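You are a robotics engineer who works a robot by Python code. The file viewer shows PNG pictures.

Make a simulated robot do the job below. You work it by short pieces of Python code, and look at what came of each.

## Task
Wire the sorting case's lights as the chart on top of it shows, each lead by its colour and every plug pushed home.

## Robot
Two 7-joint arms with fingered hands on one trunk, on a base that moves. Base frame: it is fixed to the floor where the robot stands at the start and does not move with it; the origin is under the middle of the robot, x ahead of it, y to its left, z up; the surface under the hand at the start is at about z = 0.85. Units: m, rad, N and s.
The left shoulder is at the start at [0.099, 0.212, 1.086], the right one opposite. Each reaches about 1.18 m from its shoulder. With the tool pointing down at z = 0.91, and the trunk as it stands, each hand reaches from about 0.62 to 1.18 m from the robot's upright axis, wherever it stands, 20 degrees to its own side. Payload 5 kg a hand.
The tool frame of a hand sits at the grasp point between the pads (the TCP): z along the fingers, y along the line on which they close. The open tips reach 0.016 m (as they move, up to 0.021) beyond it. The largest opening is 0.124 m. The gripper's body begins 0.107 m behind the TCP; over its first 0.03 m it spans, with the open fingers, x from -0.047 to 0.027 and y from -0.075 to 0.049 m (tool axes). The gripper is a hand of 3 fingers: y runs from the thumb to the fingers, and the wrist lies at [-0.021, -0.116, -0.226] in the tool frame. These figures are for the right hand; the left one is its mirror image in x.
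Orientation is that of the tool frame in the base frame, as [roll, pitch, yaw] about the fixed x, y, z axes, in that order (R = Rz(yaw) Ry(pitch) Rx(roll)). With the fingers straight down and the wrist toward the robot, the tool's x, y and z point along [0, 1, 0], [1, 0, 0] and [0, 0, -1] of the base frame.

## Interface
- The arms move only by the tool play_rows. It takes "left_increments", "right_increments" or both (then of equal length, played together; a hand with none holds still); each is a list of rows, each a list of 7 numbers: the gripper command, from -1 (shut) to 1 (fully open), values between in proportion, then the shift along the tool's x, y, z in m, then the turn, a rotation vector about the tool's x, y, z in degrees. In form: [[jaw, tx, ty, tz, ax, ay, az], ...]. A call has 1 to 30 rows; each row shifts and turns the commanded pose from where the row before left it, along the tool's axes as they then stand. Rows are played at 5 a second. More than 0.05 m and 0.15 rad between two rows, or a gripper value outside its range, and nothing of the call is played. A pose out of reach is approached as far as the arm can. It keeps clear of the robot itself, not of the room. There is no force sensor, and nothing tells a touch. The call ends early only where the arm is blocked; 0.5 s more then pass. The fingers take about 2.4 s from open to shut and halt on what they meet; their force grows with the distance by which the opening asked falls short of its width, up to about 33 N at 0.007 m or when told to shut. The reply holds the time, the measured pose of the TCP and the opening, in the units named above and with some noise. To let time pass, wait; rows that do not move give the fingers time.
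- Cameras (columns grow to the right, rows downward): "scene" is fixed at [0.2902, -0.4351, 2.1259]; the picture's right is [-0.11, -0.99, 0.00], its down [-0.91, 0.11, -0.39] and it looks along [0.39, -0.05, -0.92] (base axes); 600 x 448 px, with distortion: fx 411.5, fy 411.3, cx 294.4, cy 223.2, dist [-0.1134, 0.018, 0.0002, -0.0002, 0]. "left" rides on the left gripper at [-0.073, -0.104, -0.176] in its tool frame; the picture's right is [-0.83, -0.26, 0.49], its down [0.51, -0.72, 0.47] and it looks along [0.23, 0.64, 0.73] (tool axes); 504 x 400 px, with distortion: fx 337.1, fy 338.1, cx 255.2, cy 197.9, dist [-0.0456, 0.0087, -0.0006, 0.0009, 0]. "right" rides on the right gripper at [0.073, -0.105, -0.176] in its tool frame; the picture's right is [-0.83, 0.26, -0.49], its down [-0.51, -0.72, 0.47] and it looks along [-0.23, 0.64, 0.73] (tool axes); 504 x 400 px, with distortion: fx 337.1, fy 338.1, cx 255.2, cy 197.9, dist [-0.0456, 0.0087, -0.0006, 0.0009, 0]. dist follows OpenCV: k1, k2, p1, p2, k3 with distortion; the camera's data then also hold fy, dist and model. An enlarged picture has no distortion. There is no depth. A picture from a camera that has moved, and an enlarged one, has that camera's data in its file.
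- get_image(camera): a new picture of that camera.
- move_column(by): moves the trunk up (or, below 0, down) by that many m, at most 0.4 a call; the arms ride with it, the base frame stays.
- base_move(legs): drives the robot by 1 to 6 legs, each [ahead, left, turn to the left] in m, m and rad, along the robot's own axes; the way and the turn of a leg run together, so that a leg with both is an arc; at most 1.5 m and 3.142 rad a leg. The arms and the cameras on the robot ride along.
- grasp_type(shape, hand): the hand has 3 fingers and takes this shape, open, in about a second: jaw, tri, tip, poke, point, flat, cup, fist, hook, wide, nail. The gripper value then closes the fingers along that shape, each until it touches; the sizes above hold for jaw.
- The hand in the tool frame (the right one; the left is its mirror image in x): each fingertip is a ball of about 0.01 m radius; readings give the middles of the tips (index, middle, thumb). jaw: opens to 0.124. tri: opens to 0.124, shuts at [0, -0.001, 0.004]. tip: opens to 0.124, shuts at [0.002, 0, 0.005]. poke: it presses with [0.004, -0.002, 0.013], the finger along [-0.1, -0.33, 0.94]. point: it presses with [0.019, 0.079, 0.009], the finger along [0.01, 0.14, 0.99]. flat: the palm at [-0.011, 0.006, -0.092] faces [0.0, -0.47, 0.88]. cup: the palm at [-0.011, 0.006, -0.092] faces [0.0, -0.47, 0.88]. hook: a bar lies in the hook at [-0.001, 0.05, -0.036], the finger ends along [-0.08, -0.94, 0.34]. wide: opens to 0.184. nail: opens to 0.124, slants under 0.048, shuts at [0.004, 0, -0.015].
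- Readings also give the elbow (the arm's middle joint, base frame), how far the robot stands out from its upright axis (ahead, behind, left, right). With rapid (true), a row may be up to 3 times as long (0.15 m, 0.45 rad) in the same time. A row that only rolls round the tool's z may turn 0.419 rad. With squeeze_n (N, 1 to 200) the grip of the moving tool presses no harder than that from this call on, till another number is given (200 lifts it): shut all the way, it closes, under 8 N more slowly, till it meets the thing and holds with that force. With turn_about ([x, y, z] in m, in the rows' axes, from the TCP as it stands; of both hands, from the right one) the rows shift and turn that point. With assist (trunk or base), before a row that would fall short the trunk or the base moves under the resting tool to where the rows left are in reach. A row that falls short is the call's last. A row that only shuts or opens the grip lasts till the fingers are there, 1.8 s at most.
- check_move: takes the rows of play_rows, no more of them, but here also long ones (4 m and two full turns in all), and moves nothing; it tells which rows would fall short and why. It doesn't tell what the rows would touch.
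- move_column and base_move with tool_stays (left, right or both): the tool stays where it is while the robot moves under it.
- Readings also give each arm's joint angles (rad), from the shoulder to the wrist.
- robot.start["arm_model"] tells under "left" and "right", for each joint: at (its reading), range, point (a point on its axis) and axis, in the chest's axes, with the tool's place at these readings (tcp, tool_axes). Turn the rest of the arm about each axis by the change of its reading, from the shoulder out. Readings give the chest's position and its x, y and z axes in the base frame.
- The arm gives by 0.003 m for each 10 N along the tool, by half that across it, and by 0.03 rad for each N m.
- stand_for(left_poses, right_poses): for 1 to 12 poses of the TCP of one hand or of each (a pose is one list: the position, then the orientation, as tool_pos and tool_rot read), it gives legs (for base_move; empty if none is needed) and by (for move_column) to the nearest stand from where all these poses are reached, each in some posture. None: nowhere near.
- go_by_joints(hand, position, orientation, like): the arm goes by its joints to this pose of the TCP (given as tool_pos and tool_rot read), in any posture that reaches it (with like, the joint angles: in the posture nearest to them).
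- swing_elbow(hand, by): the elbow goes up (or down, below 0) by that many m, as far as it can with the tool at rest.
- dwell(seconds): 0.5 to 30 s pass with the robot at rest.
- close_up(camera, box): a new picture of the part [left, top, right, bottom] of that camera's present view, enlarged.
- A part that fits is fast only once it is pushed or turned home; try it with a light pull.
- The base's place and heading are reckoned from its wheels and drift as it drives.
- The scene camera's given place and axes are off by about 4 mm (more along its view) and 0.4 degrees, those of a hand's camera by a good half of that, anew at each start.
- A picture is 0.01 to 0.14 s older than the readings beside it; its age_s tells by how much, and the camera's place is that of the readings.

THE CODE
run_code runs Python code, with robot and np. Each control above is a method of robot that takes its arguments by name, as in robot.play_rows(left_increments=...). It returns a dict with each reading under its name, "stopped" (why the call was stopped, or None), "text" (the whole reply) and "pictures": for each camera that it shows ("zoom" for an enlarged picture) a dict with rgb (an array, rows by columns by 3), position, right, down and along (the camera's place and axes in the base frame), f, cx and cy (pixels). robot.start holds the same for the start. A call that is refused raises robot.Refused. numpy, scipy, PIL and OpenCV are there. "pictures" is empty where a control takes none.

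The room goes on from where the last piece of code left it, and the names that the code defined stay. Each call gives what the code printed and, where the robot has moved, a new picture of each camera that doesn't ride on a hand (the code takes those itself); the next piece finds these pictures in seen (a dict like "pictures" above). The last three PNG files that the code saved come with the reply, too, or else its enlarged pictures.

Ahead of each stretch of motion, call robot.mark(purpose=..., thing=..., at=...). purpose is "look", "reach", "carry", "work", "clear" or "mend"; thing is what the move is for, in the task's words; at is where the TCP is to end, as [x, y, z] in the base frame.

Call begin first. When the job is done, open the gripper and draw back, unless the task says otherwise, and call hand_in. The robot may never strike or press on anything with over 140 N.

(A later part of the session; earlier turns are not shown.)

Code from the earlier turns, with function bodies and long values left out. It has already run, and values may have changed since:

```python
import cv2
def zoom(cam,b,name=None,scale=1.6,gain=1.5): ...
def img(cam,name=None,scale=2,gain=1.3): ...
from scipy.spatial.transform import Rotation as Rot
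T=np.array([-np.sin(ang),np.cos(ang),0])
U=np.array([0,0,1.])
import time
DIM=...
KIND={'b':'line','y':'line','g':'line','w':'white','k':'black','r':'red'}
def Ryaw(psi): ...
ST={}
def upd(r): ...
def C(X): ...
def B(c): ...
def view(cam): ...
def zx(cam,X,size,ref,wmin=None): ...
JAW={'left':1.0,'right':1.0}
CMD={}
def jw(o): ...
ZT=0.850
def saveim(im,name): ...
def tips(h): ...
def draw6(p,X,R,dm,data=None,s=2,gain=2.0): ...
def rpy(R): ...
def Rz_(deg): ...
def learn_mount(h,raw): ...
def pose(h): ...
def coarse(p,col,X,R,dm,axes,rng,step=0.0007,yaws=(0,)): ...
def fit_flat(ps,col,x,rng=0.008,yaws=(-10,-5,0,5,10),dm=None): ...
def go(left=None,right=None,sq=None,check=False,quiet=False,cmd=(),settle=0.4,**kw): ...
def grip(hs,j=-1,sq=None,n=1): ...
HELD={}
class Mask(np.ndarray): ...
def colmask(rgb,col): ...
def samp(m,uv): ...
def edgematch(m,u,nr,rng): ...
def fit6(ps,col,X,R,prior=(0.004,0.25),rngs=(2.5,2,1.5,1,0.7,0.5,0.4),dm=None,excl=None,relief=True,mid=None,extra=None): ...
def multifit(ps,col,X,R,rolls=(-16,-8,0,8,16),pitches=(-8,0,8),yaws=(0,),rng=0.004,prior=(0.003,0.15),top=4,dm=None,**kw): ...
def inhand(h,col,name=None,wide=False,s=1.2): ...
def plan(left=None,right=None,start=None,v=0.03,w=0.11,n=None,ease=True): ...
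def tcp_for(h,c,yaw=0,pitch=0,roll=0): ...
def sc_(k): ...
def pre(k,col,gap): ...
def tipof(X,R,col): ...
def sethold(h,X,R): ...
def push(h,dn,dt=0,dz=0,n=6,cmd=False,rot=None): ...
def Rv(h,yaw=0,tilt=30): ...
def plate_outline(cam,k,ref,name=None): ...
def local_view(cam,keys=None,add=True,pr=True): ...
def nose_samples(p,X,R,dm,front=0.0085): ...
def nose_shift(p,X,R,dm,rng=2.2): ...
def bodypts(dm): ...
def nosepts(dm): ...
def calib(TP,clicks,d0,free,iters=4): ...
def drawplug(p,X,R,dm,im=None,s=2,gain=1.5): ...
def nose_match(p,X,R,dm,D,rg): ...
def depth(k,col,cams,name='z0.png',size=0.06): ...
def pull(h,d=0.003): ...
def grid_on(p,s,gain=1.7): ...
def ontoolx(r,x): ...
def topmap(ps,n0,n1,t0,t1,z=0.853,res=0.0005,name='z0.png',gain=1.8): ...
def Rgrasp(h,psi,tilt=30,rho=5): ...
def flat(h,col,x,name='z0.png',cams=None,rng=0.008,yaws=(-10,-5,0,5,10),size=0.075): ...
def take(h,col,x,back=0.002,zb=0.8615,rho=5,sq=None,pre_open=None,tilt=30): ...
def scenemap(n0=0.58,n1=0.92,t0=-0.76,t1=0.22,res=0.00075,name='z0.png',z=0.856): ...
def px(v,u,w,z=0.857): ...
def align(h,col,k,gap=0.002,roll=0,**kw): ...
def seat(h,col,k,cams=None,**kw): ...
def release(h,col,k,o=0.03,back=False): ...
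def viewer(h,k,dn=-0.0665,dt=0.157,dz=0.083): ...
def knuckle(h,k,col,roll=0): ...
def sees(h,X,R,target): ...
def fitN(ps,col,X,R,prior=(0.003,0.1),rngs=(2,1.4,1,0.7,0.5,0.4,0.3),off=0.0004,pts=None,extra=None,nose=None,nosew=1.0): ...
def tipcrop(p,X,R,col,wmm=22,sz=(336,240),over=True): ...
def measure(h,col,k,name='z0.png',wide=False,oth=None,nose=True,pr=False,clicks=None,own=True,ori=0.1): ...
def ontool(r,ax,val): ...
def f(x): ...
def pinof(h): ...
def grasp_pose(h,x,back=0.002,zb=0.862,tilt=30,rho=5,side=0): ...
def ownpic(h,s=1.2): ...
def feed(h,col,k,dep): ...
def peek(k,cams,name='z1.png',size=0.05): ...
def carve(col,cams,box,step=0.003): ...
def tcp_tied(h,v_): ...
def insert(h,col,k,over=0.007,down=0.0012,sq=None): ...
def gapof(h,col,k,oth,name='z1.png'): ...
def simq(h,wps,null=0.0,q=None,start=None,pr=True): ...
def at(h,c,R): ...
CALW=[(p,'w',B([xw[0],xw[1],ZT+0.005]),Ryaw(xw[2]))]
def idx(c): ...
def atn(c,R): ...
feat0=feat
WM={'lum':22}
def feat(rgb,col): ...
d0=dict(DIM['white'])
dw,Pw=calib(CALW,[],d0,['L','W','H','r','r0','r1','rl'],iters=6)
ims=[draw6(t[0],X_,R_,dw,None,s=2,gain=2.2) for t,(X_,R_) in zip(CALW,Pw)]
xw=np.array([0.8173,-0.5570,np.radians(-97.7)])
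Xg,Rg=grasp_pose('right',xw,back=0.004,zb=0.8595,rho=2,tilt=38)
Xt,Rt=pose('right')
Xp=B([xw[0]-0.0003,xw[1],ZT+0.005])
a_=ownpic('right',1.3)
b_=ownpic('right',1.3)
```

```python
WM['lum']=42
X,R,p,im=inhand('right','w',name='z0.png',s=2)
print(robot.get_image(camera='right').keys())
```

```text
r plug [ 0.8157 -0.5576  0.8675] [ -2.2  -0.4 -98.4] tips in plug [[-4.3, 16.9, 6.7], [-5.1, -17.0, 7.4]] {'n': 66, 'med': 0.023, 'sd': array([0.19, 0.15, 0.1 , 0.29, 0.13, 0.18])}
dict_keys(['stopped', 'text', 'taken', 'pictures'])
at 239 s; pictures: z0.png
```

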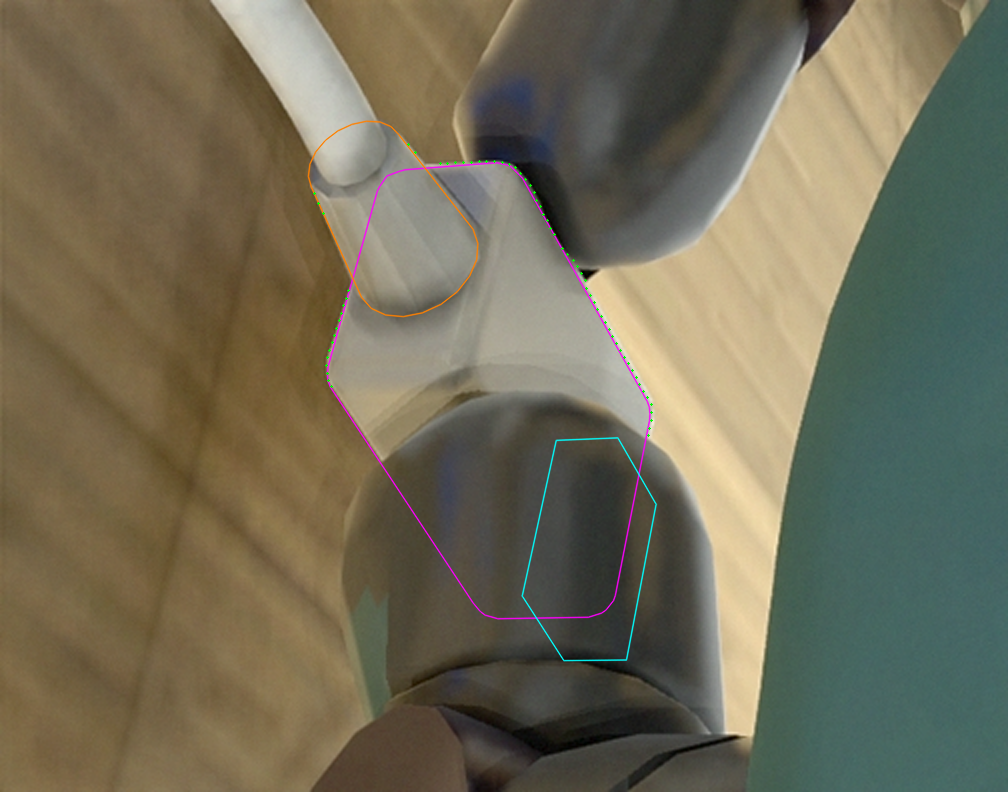

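```python
def atp(h,c,R): return B(c)-R@np.array([0,-0.0005,0.0045]),R
W1=tcp_for('right',[0.787,-0.524,0.953],yaw=-98,pitch=-6)
W2=tcp_for('right',[0.722,-0.428,1.049],yaw=-98,pitch=-12)
W3=tcp_for('right',[0.673,-0.478,1.080],yaw=-98,pitch=-12)
simq('right',[W1,W2,W3]); simq('right',[W1,W2,W3],null=0.01)
L1_=atp('left',[0.78,-0.02,1.19],Rv('left',20,22)); L2_=atp('left',[0.80,-0.20,1.05],Rv('left',45,14)); L3_=atp('left',[0.83,-0.25,0.91],Rv('left',52,12))
simq('left',[L1_,L2_,L3_]); simq('left',[L1_,L2_,L3_],null=0.01)
go(left=[L1_,L2_,L3_],right=[W1,W2,W3],check=True)
print(HELD['right'][0],Rot.from_matrix(HELD['right'][1]).as_rotvec(degrees=True))
```

```text
r [ 0.788 -0.532  0.951] err 0.0000 margin 0.64 q [ 1.55  0.75 -1.64  1.64  0.31 -1.36  0.78] elb [ 0.32 -0.61  1.23] wrist [ 0.68 -0.38  1.12] cam [ 0.7  -0.35  1.02]
r [ 0.723 -0.436  1.048] err 0.0000 margin 0.27 q [ 1.64  0.72 -1.63  1.94  0.32 -1.74  0.77] elb [ 0.33 -0.6   1.26] wrist [ 0.62 -0.27  1.2 ] cam [ 0.64 -0.24  1.1 ]
r [ 0.674 -0.486  1.079] err 0.0000 margin 0.29 q [ 1.68  0.88 -1.62  2.07  0.35 -1.72  0.73] elb [ 0.27 -0.64  1.29] wrist [ 0.57 -0.32  1.23] cam [ 0.59 -0.29  1.13]
r [ 0.788 -0.532  0.951] err 0.0000 margin 0.63 q [ 1.5   0.75 -1.55  1.64  0.27 -1.38  0.73] elb [ 0.31 -0.61  1.22] wrist [ 0.68 -0.38  1.12] cam [ 0.7  -0.35  1.02]
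r [ 0.723 -0.436  1.048] err 0.0000 margin 0.25 q [ 1.54  0.72 -1.5   1.94  0.26 -1.76  0.68] elb [ 0.33 -0.6   1.23] wrist [ 0.62 -0.27  1.2 ] cam [ 0.64 -0.24  1.1 ]
r [ 0.674 -0.486  1.079] err 0.0000 margin 0.26 q [ 1.53  0.88 -1.44  2.07  0.28 -1.75  0.63] elb [ 0.26 -0.64  1.24] wrist [ 0.57 -0.32  1.23] cam [ 0.59 -0.29  1.13]
l [ 0.779 -0.021  1.194] err 0.0000 margin 0.40 q [ 2.46  0.95 -2.17  2.09  1.32 -0.75  0.21] elb [0.52 0.47 1.5 ] wrist [0.68 0.07 1.41] cam [0.62 0.03 1.33]
l [ 0.8   -0.201  1.054] err 0.0000 margin 0.48 q [ 2.13  0.49 -2.09  1.82  0.99 -0.92  1.04] elb [0.63 0.26 1.45] wrist [ 0.69 -0.14  1.28] cam [ 0.65 -0.21  1.21]
l [ 0.83  -0.251  0.914] err 0.0000 margin 0.46 q [ 1.9   0.34 -2.1   1.57  0.84 -0.88  1.21] elb [0.65 0.18 1.35] wrist [ 0.72 -0.2   1.14] cam [ 0.68 -0.27  1.07]
l [ 0.779 -0.021  1.194] err 0.0000 margin 0.42 q [ 2.23  1.01 -1.89  2.09  1.28 -0.89  0.16] elb [0.54 0.48 1.44] wrist [0.68 0.07 1.41] cam [0.62 0.03 1.33]
l [ 0.8   -0.201  1.054] err 0.0000 margin 0.69 q [ 1.88  0.57 -1.76  1.82  0.91 -1.12  0.87] elb [0.64 0.29 1.35] wrist [ 0.69 -0.14  1.28] cam [ 0.65 -0.21  1.21]
l [ 0.83  -0.251  0.914] err 0.0000 margin 0.83 q [ 1.63  0.42 -1.71  1.57  0.71 -1.09  0.96] elb [0.64 0.22 1.24] wrist [ 0.72 -0.2   1.14] cam [ 0.68 -0.27  1.07]
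23 rows: every row is in reach
left fingertips at the last pose, as now bent (base frame): [[0.75, -0.496, 0.925], [0.731, -0.461, 0.971], [0.708, -0.44, 0.927]]
right fingertips at the last pose, as now bent (base frame): [[0.539, -0.641, 1.084], [0.529, -0.606, 1.129], [0.508, -0.627, 1.085]]
[ 0.0044 -0.0019 -0.0072] [  -0.8408 -142.4196   -5.3993]
at 239 s; pictures: scene
```

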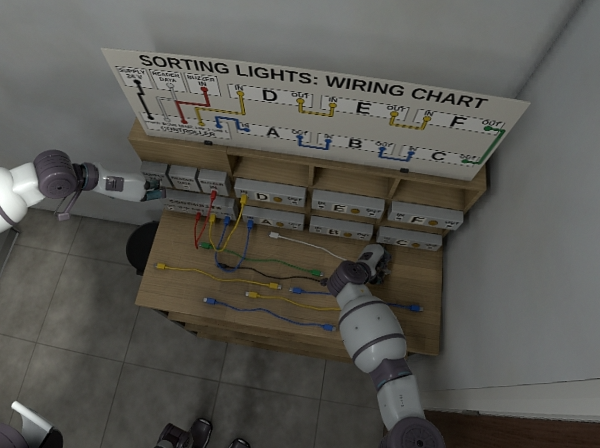

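```python
W1=tcp_for('right',[0.787,-0.524,0.953],yaw=-92,pitch=-5)
robot.mark(purpose='carry',thing='white lead',at=W1[0].tolist())
r=upd(robot.grasp_type(shape='tip',hand='left')); JAW['left']=1.0; print(r['stopped'],ST['t'])
L1_=atp('left',[0.80,0.03,1.19],Rv('left',15,25))
go(left=[L1_+(jw(0.045),)],right=[W1],v=0.02,sq=11)
print(ST['t'],ST['right_fingertips'])
X,R,p,im=inhand('right','w',name='z0.png',s=2); print(HELD['right'][0],Rot.from_matrix(HELD['right'][1]).as_rotvec(degrees=True))
scenemap(name='z1.png')
```

```text
None 239.4
l 9 rows; err mm [ 1.2 -1.1 -1.2] deg [ 0.04 -0.13  0.34] open 0.0459 q [ 2.42  1.07 -2.12  2.08  1.37 -0.74 -0.05] elb [0.5  0.51 1.47]
r 9 rows; err mm [-1.6  1.4 -1.5] deg [ 0.13 -0.14 -0.07] open 0.0091 q [ 1.56  0.79 -1.65  1.68  0.3  -1.26  0.74] elb [ 0.3  -0.62  1.24]
242.2 [[0.0064, 0.0142, -0.0145], [-0.0124, -0.0018, -0.0689], [0.0032, -0.0169, -0.0155]]
r plug [ 0.7886 -0.5267  0.9475] [ 13.9  -7.8 -88.2] tips in plug [[-8.5, 15.1, 7.1], [-8.3, -15.1, 15.2]] {'n': 47, 'med': 0.029, 'sd': array([0.19, 0.19, 0.14, 0.45, 0.59, 0.52])}
[ 0.0042  0.0011 -0.0013] [  -0.2093 -144.307    14.1288]
at 242 s; pictures: scene, z0.png, z1.png
```

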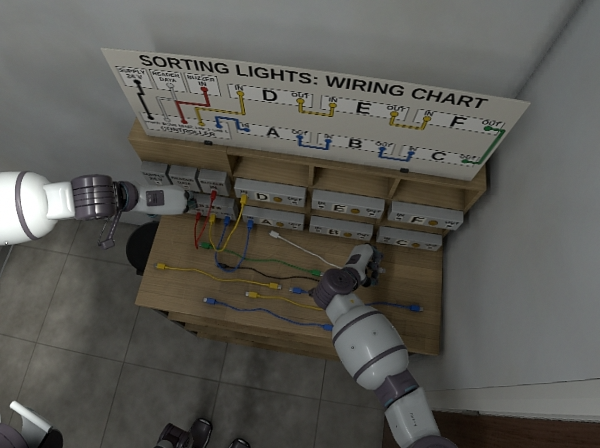

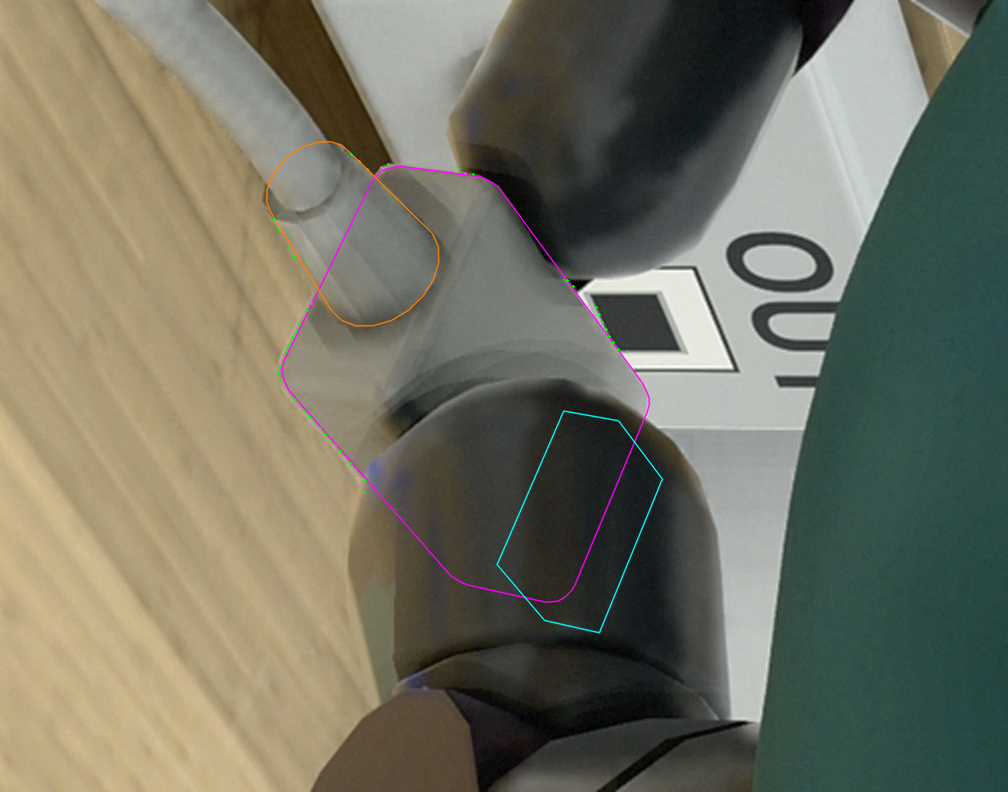

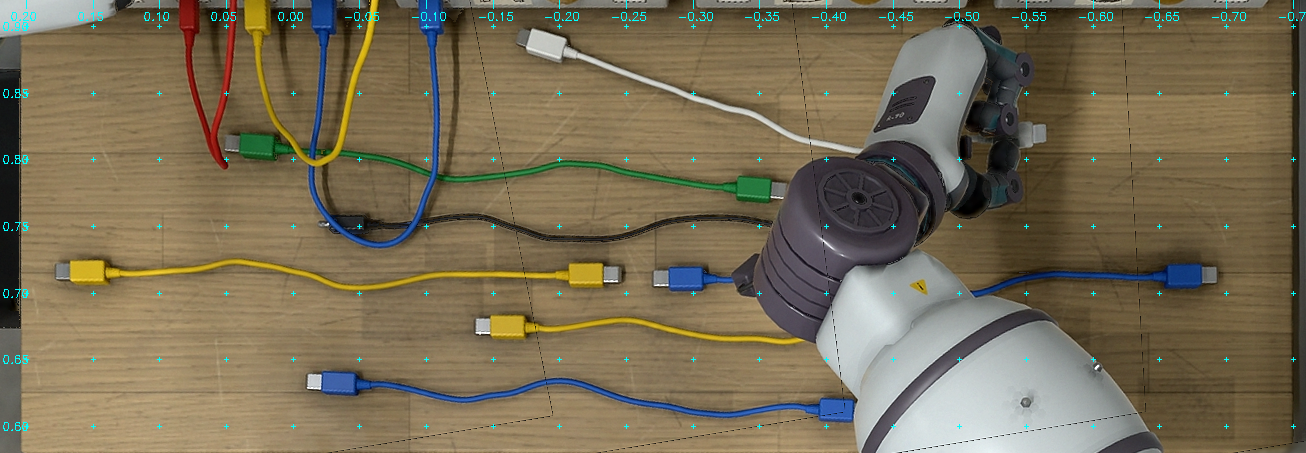

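```python
Xp=B([0.7886,-0.5267,0.950]); ims=[]
for cam,sz in (('left',0.08),('scene',0.08)):
    q=zx(cam,Xp,sz,view(cam))
    if q is not None: ims.append(draw6(q,X,R,DIM['white'],None,s=2,gain=1.8)[100:700,200:1000])
saveim(np.hstack(ims),'z0.png'); img('left','z1.png',2,1.5)
```

```text
at 242 s; pictures: z0.png, z1.png
```

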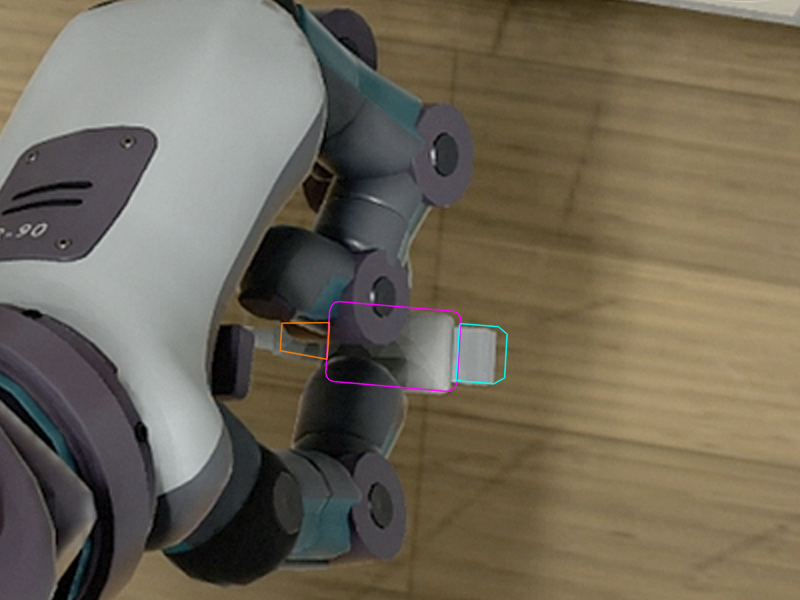

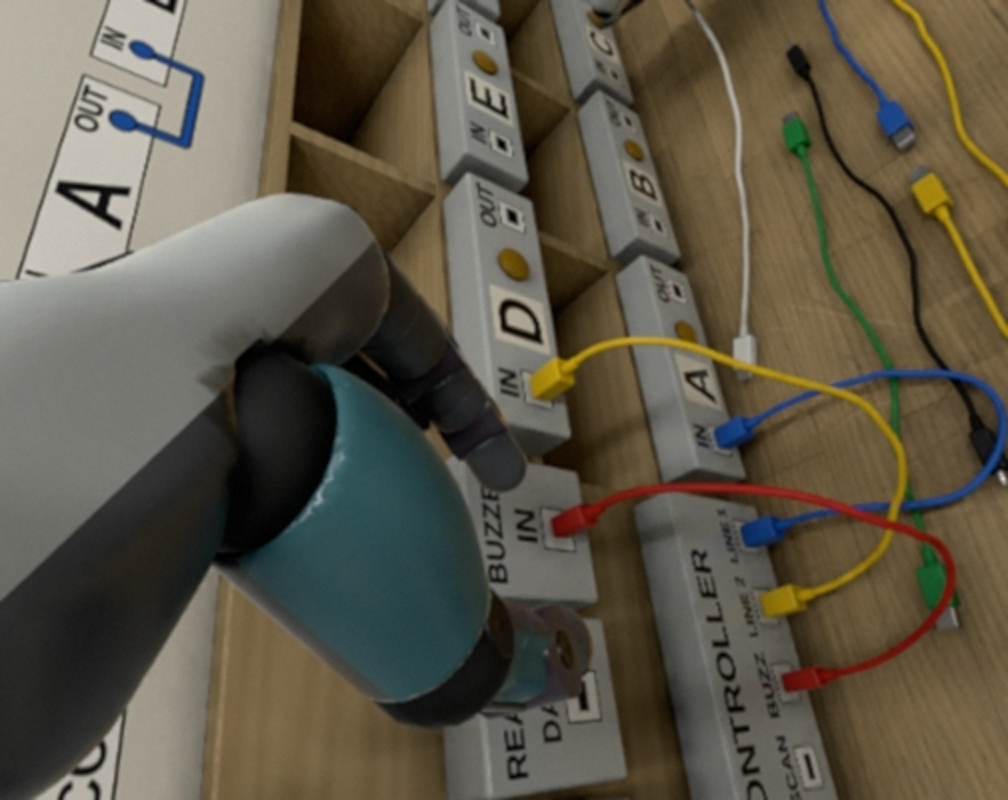

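```python
p_old=p
L2_=atp('left',[0.805,-0.15,1.13],Rv('left',35,18))
robot.mark(purpose='reach',thing='white lead, left plug',at=L2_[0].tolist())
go(left=[L2_+(jw(0.036),)],right=[CMD['right']],cmd=('left','right'),v=0.03,sq=7,settle=0.1)
print(ST['t'],ST['right_fingertips'])
X,R,p,im=inhand('right','w',name=None,s=1.3); print(HELD['right'][0],Rot.from_matrix(HELD['right'][1]).as_rotvec(degrees=True))
saveim(np.hstack([grid_on(p_old,1.3,2.0)[:514],im[:514]]),'z0.png'); img('left','z1.png',2,1.5)
```

```text
l 8 rows; err mm [-0.1 -1.4 -0.9] deg [ 0.33 -0.11  0.17] open 0.0365 q [ 2.23  0.63 -2.04  1.91  1.1  -0.89  0.73] elb [0.61 0.33 1.48]
r 8 rows; err mm [-0.5  1.5 -0.1] deg [-0.06 -0.19 -0.16] open 0.0001 q [ 1.56  0.79 -1.65  1.68  0.3  -1.26  0.74] elb [ 0.3  -0.62  1.24]
244.3 [[0.0073, 0.0069, -0.0146], [-0.0119, -0.0052, -0.0607], [0.0029, -0.0091, -0.0171]]
r plug [ 0.7883 -0.5295  0.9539] [ 13.3  15.2 -85.6] tips in plug [[-13.8, 7.6, -2.3], [-14.8, -7.6, 4.8]] {'n': 15, 'med': 0.038, 'sd': array([1.54, 1.44, 0.83, 7.51, 3.36, 5.76])}
[-0.0013  0.0001 -0.0031] [   0.1528 -121.1869   10.7437]
at 244 s; pictures: scene, z0.png, z1.png
```

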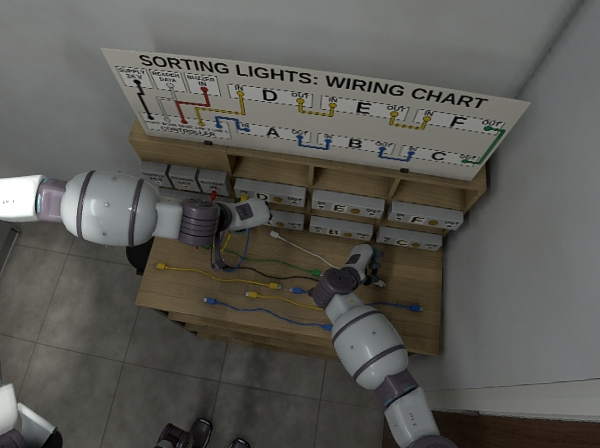

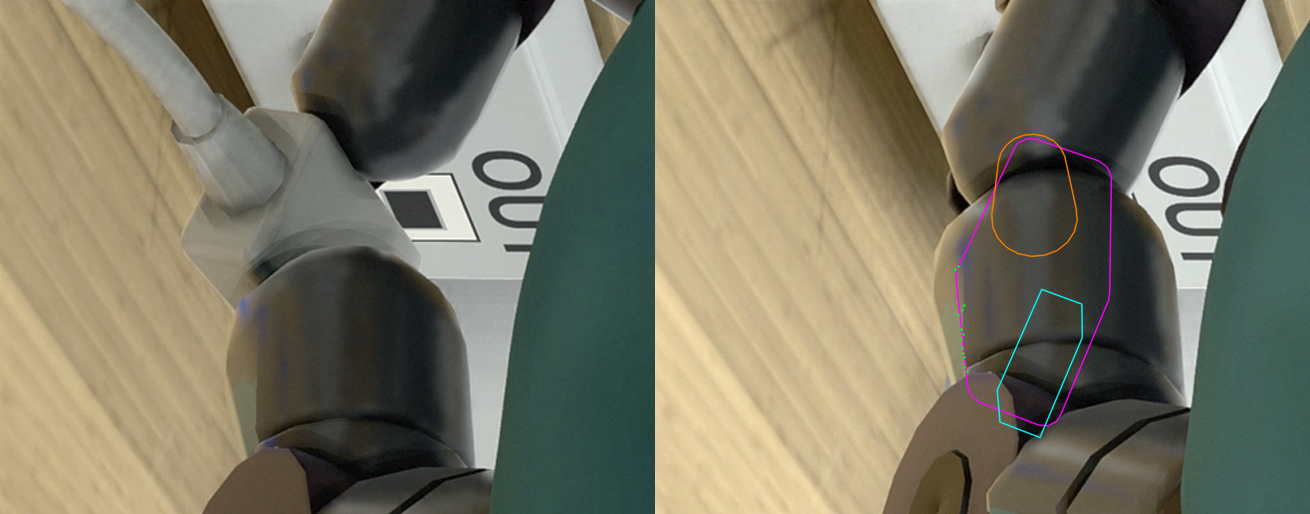

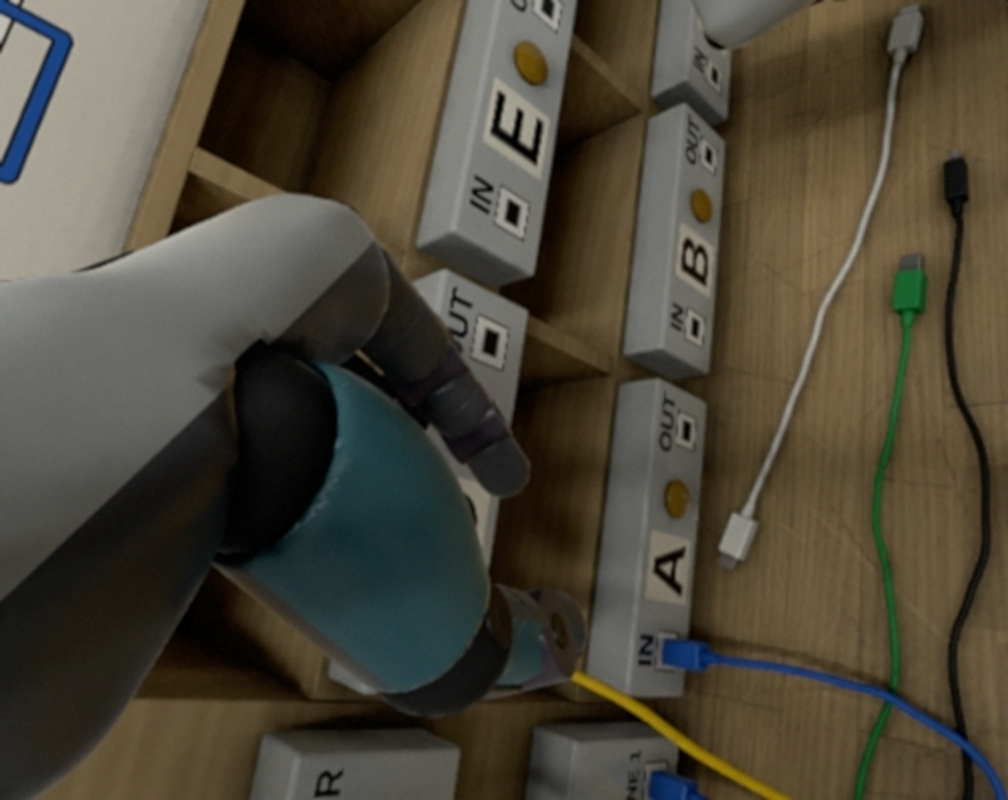

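```python
WM['lum']=22
vl=local_view('left',pr=False); print(px(vl,452,16,0.855)); 
img('right','z1.png',2,1.6); scenemap(name='z2.png')
c_=px(vl,452,16,0.855)
xw=flat('right','w',[c_[0],c_[1],np.radians(-100)],name='z0.png',cams=['right','scene'],rng=0.008,yaws=(-12,-8,-4,0,4,8,12),size=0.07)
```

```text
[ 0.7778 -0.5508  0.855 ]
flat w [ 0.7774 -0.5485] -102.6 165 0.69
at 244 s; pictures: z1.png, z2.png, z0.png
```

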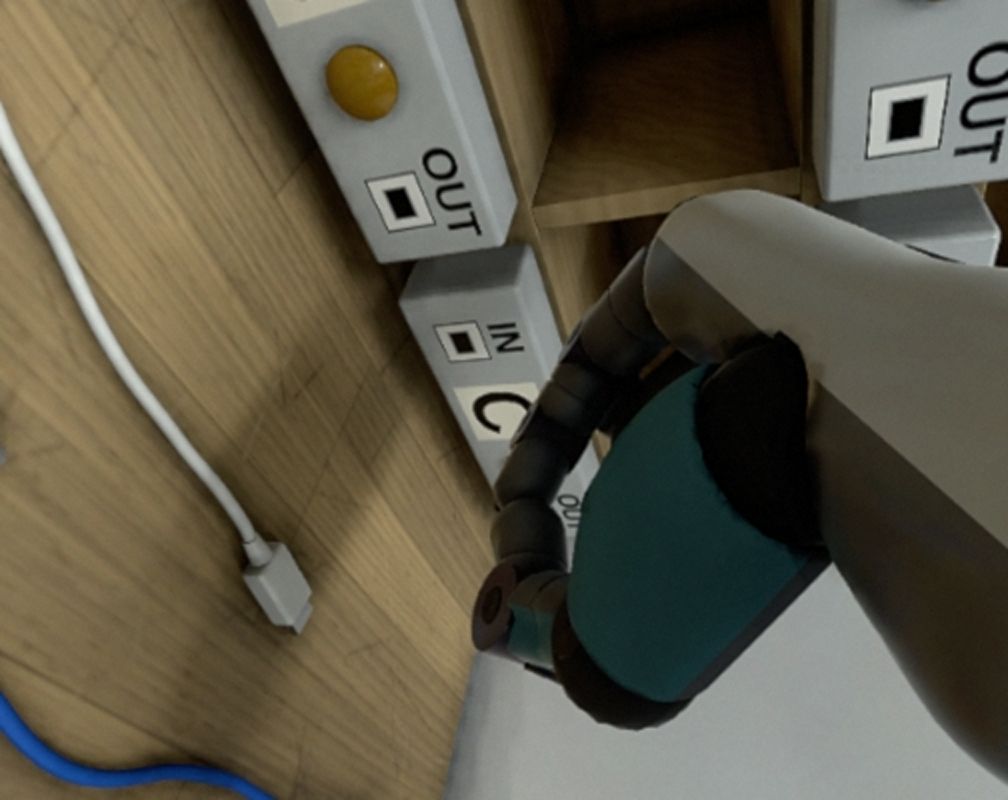

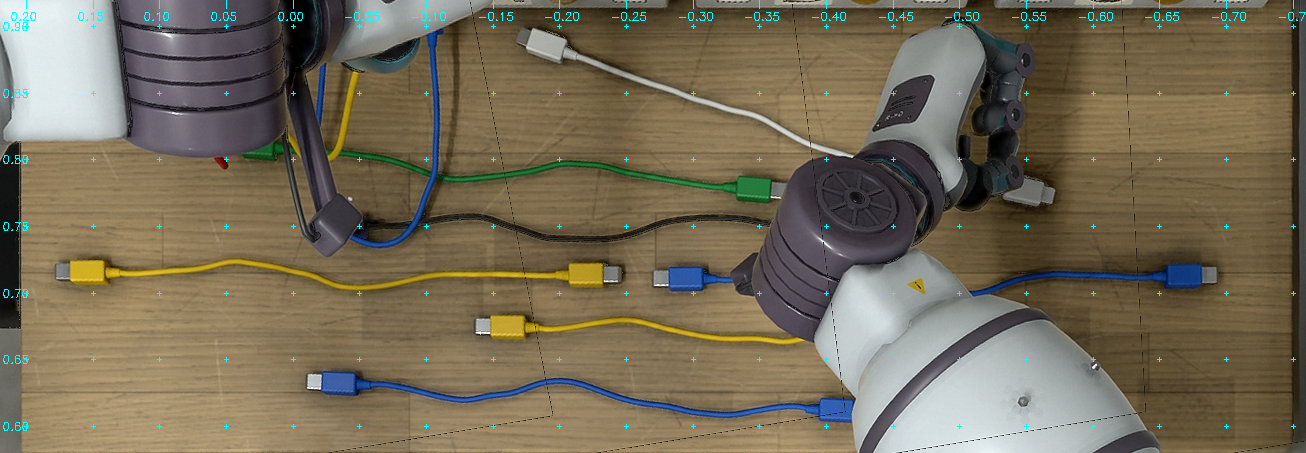

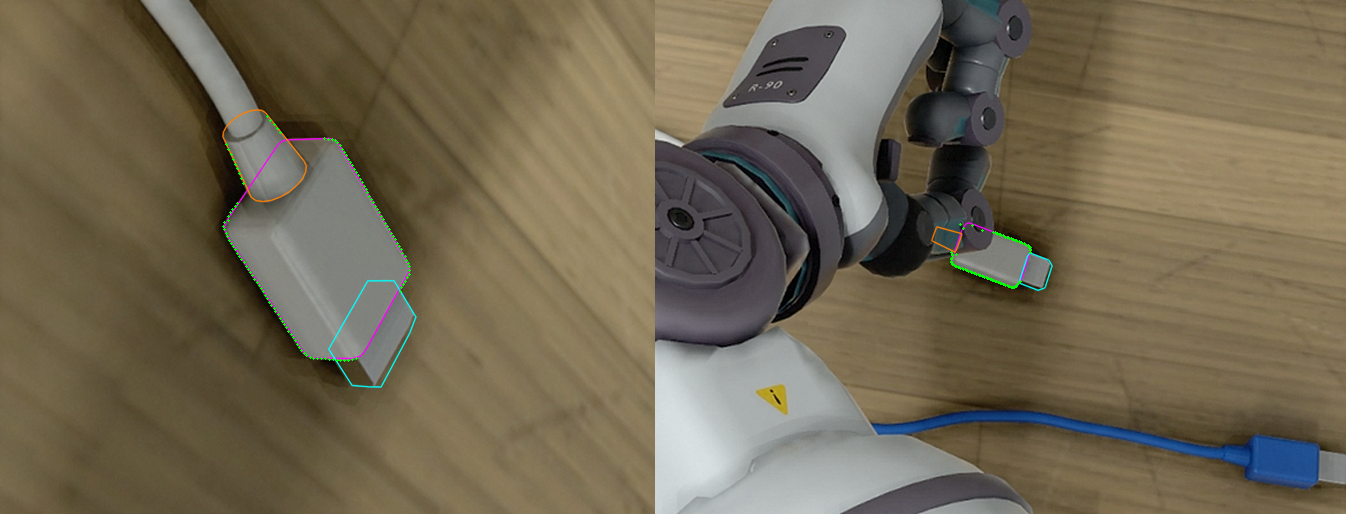

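```python
Xg,Rg=grasp_pose('right',xw,back=0.001,zb=0.8575,rho=2.5,tilt=0)
simq('right',[(Xg+0.018*U,Rg)])
robot.mark(purpose='mend',thing='white lead, right plug (take it up again)',at=Xg.tolist())
go(right=[(Xg+0.016*U,Rg,jw(0.027))],v=0.025,sq=7)
print(tips('right')[[0,2]].round(4).tolist(),ST['right_fingertips'])
xw=flat('right','w',xw,name='z0.png',cams=['right','left'],rng=0.003,yaws=(-3,0,3),size=0.06)
q=zx('left',B([xw[0],xw[1],0.865]),0.08,view('left')); saveim(grid_on(q,2,1.8),'z1.png')
```

```text
r [ 0.778 -0.552  0.86 ] err 0.0000 margin 1.03 q [ 1.41  0.91 -1.49  1.48  0.82 -0.74  0.82] elb [ 0.24 -0.64  1.21] wrist [ 0.65 -0.55  1.08] cam [ 0.68 -0.46  1.03]
r 9 rows; err mm [-0.9 -0.9 -2.1] deg [ 0.23 -0.    0.2 ] open 0.026 q [ 1.39  0.9  -1.48  1.47  0.82 -0.73  0.81] elb [ 0.24 -0.65  1.21]
[[0.7999, -0.5532, 0.8717], [0.7535, -0.5447, 0.8725]] [[0.0044, 0.0227, -0.0145], [-0.0133, -0.004, -0.0555], [0.0027, -0.0244, -0.0173]]
flat w [ 0.7772 -0.5487] -102.6 166 0.48
at 247 s; pictures: scene, z0.png, z1.png
```

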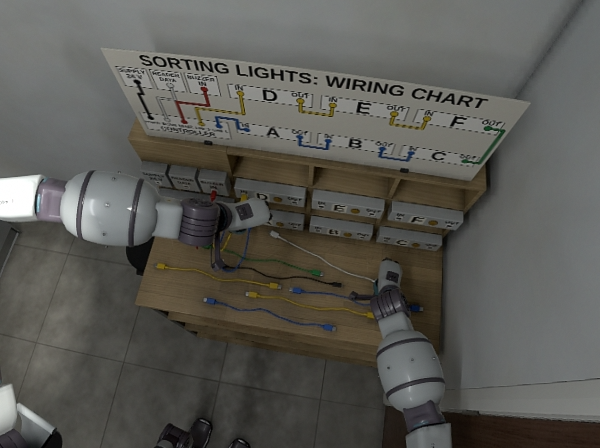

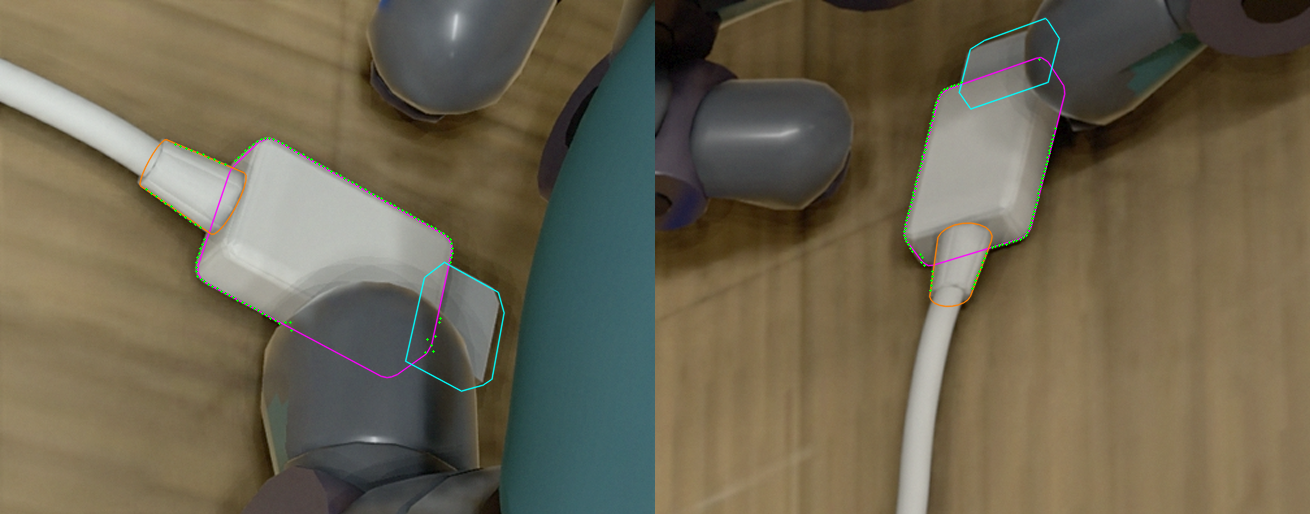

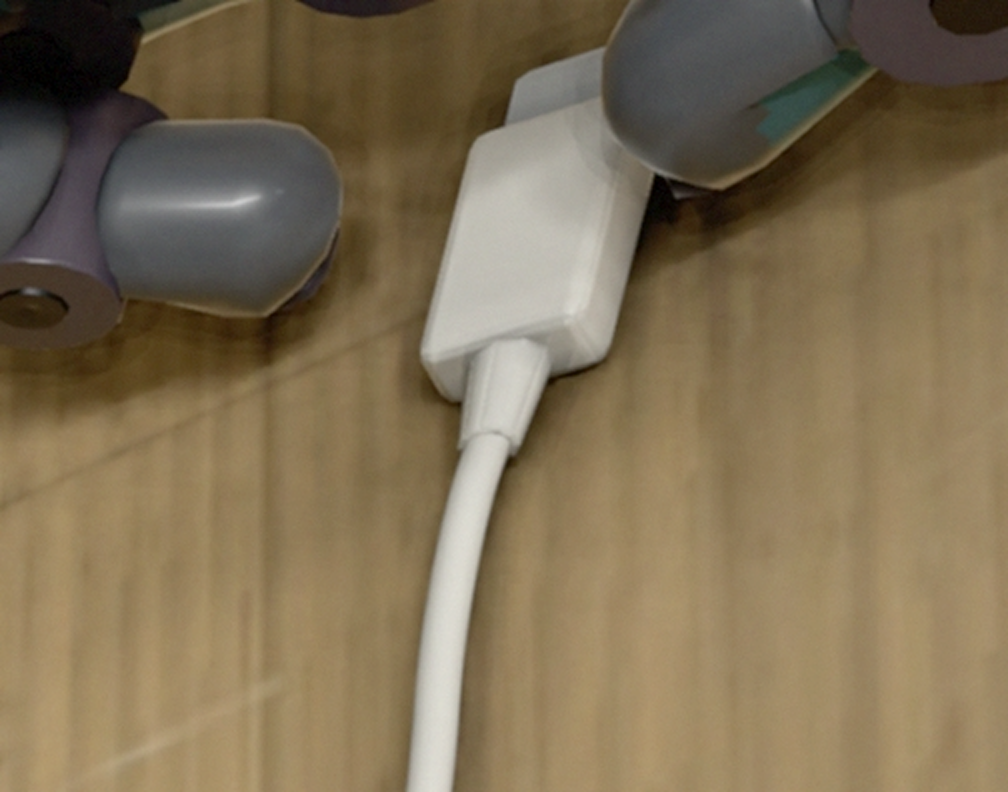

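```python
Xg,Rg=grasp_pose('right',xw,back=0.001,zb=0.8575,rho=3,tilt=0)
go(right=[(Xg,Rg)],v=0.006,ease=False,settle=0.2)
print(tips('right')[[0,2]].round(4).tolist(),ST['right_fingertips'])
def two(c,name=None,s=1.3,sz=0.05):
    ims=[grid_on(zx(cam,c,sz,view(cam)),s,1.9)[:int(396*s)] for cam in ('right','left')]
    im=np.hstack(ims)
    if name: saveim(im,name)
    return im
two(B([xw[0],xw[1],0.858]),'z0.png')
grip(['right'],sq=7); print(tips('right')[[0,2]].round(4).tolist(),ST['right_opening'])
two(B([xw[0],xw[1],0.858]),'z1.png');
```

```text
r 3 rows; err mm [0.7 0.3 2.6] deg [-0.02 -0.1   0.09] open 0.0264 q [ 1.37  0.89 -1.48  1.46  0.79 -0.71  0.82] elb [ 0.24 -0.64  1.2 ]
[[0.8016, -0.5516, 0.86], [0.755, -0.5435, 0.861]] [[0.005, 0.0228, -0.0138], [-0.0133, -0.004, -0.0555], [0.0027, -0.0244, -0.0173]]
r open 0.0166 tips [0.0066, 0.0166, -0.0134] [0.002, -0.0204, -0.0168] dev [0.4 0.9 3. ]
[[0.7957, -0.5481, 0.8596], [0.7584, -0.5445, 0.861]] 0.0166
at 248 s; pictures: scene, z0.png, z1.png
```

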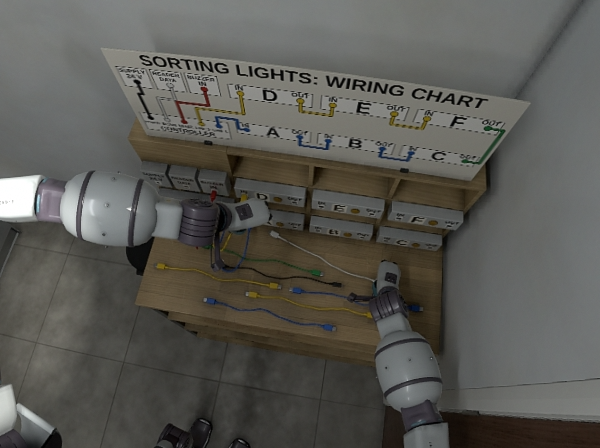

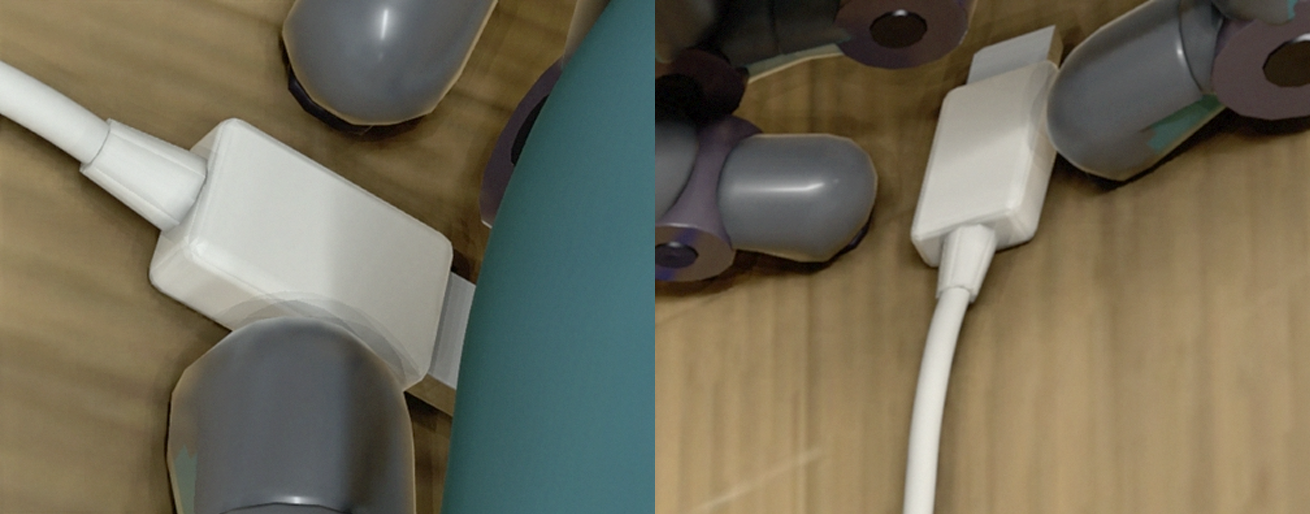

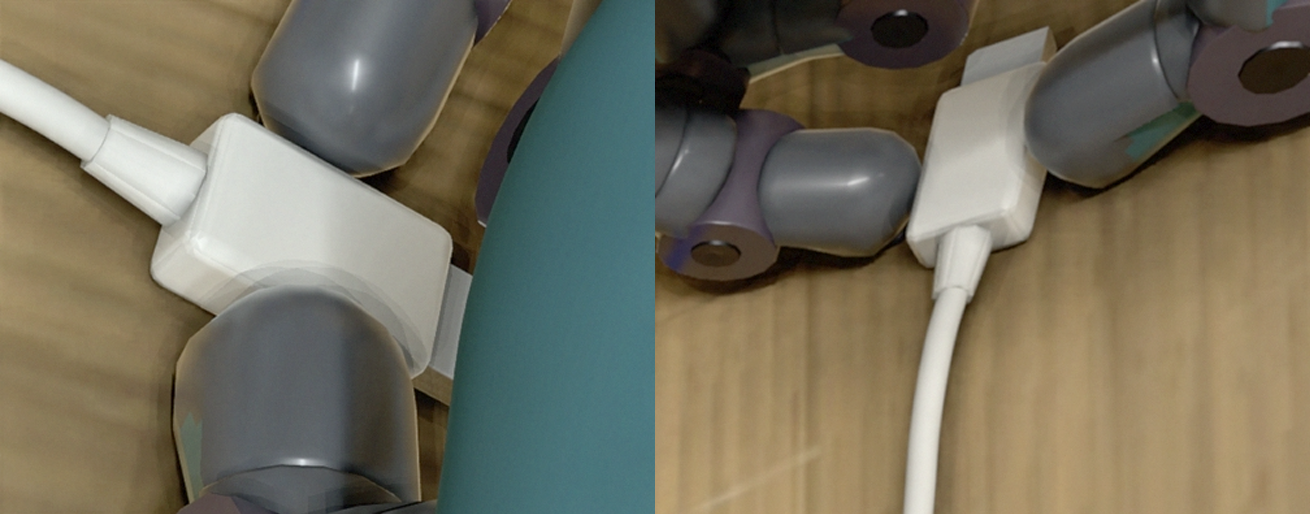

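```python
Xt,Rt=pose('right'); sethold('right',B([xw[0]+0.0003,xw[1],ZT+0.005]),Ryaw(xw[2])); H0=HELD['right']
robot.mark(purpose='carry',thing='white lead',at=(Xt+0.03*U).tolist())
go(right=[(Xt+0.010*U,Rt,None,0.005),(Xt+0.030*U+0.003*T,Rt,None,0.008)],ease=False,settle=0.2)
print(ST['t'],ST['right_fingertips'])
def inhand2(h,col,cams,name='z0.png',ori=0.15,s=1.3):
    dm=DIM[KIND[col]]; Xt,Rt=pose(h); X=Xt+Rt@HELD[h][0]; R=Rt@HELD[h][1]; tp=Xt+np.array(ST[h+'_fingertips'])[[0,2]]@Rt.T
    ps=[q for q in (zx(c,X,0.05 if c!='scene' else 0.08,local_view(c,pr=False)) for c in cams) if q is not None]
    X,R,q,data=multifit(ps[:1],col,X,R,mid=(tp.mean(0),0.00015),rolls=(-8,0,8),pitches=(-12,-6,0,6,12))
    ofs=[np.zeros(3)]
    if len(ps)>1: X,R,q,data,ofs=fitN(ps,col,X,R,prior=(0.003,ori),rngs=(2,1.5,1.0,0.7,0.5,0.4),extra=lambda X,R:[(tp.mean(0)-X)@R[:,1]/0.0005],off=0.001)
    sethold(h,X,R); print(h[0],'plug',C(X),rpy(R),'tips in plug',((tp-X)@R*1e3).round(1).tolist(),{k:q[k] for k in q if k!='sd'})
    saveim(np.hstack([draw6(p,X+f,R,dm,data,s=s,gain=1.8)[:int(396*s)] for p,f in zip(ps,ofs)]),name); return X,R
WM['lum']=50
X,R=inhand2('right','w',['right','left'])
```

```text
r 5 rows; err mm [ 1.3  0.1 -1.9] deg [-0.04 -0.09 -0.12] open 0.0111 q [ 1.42  0.92 -1.49  1.51  0.82 -0.76  0.83] elb [ 0.24 -0.65  1.22]
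249.9 [[0.0063, 0.0137, -0.0138], [-0.0133, -0.0043, -0.0701], [0.0024, -0.019, -0.0167]]
r plug [ 0.7773 -0.5445  0.8842] [  -1.1   -2.1 -100.1] tips in plug [[-2.7, 16.4, 4.2], [-0.2, -16.6, 4.6]] {'n': [118, 65], 'inl': 164, 'off': array([ 0. , -0.1, -0.1, -0.1])}
at 250 s; pictures: scene, z0.png
```

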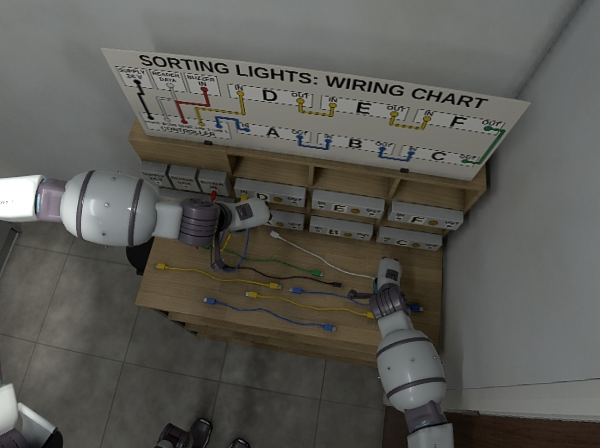

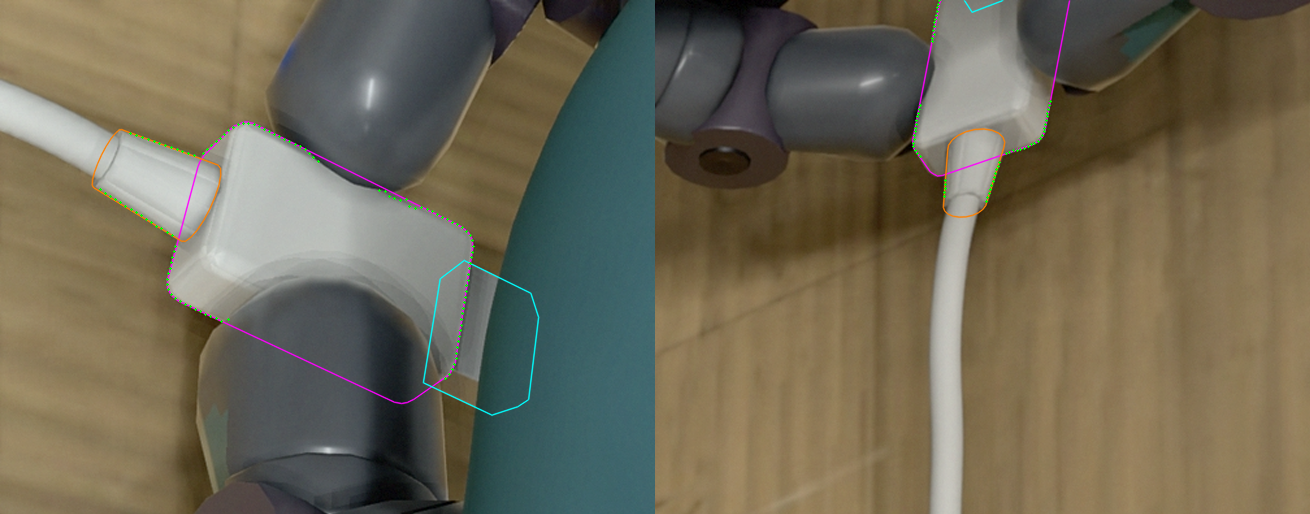

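```python
W1=tcp_for('right',[0.752,-0.509,0.968],yaw=-103,pitch=-12,roll=-1)
W2=tcp_for('right',[0.718,-0.430,1.055],yaw=-105,pitch=-22,roll=-1)
W3=tcp_for('right',[0.668,-0.476,1.090],yaw=-105,pitch=-24,roll=-1)
simq('right',[W1,W2,W3])
robot.mark(purpose='carry',thing='white lead',at=W3[0].tolist())
go(right=[W1],v=0.025,settle=0.2,cmd=('right',))
print(ST['t'],ST['right_fingertips'])
X,R=inhand2('right','w',['right','left'])
```

```text
r [ 0.754 -0.514  0.958] err 0.0000 margin 0.77 q [ 1.52  0.94 -1.49  1.74  0.67 -1.09  0.95] elb [ 0.24 -0.65  1.25] wrist [ 0.63 -0.46  1.18] cam [ 0.67 -0.39  1.11]
r [ 0.72  -0.437  1.046] err 0.0000 margin 0.52 q [ 1.63  0.86 -1.5   1.95  0.63 -1.49  1.03] elb [ 0.28 -0.64  1.27] wrist [ 0.61 -0.35  1.26] cam [ 0.65 -0.28  1.18]
r [ 0.669 -0.483  1.081] err 0.0000 margin 0.45 q [ 1.67  1.   -1.48  2.06  0.67 -1.51  0.97] elb [ 0.22 -0.67  1.3 ] wrist [ 0.56 -0.39  1.29] cam [ 0.6  -0.32  1.21]
r 5 rows; err mm [-0.2 -1.7 -3.2] deg [-0.32 -0.09 -0.25] open 0.0111 q [ 1.51  0.93 -1.48  1.74  0.66 -1.09  0.96] elb [ 0.24 -0.65  1.24]
251.5 [[0.0063, 0.0137, -0.0138], [-0.0134, -0.0031, -0.0706], [0.0024, -0.019, -0.0167]]
r plug [ 0.7523 -0.5076  0.966 ] [  -6.5  -12.3 -103. ] tips in plug [[0.1, 16.3, 4.0], [2.4, -16.6, 1.2]] {'n': 84, 'med': 0.043}
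at 251 s; pictures: scene, z0.png
```

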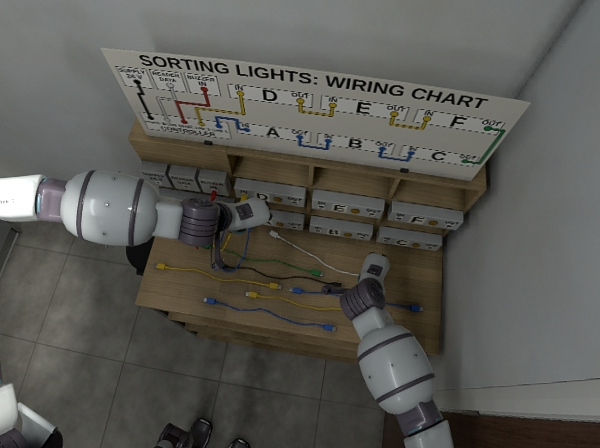

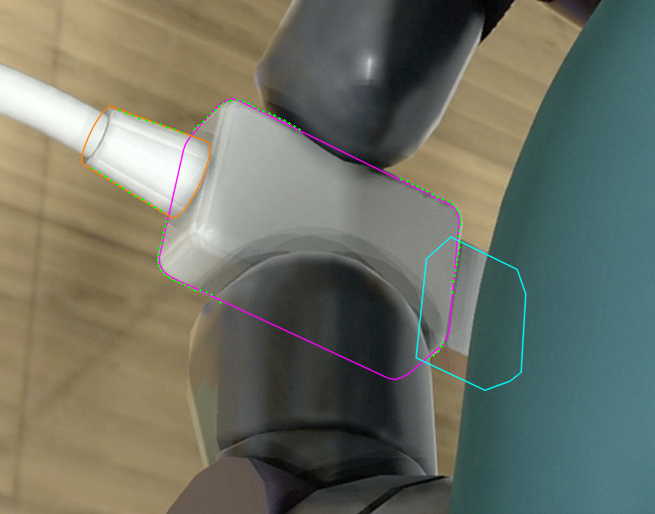

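```python
pA=zoom('right',[225,215,305,279],None)
go(right=[W2,W3],v=0.022,settle=0.3,cmd=('right',))
print(ST['t'],ST['right_fingertips'])
pB=zoom('right',[225,215,305,279],None); saveim(np.hstack([grid_on(pA,1.3,1.9),grid_on(pB,1.3,1.9)]),'z0.png')
img('left','z1.png',2,1.5); scenemap(name='z2.png')
```

```text
r 11 rows; err mm [ 2.3 -1.4  0.6] deg [-0.08 -0.02 -0.38] open 0.011 q [ 1.67  1.   -1.49  2.06  0.67 -1.51  0.97] elb [ 0.22 -0.67  1.3 ]
254.0 [[0.0063, 0.0137, -0.0138], [-0.0134, -0.0031, -0.0706], [0.0024, -0.019, -0.0167]]
at 254 s; pictures: scene, z0.png, z1.png, z2.png
```

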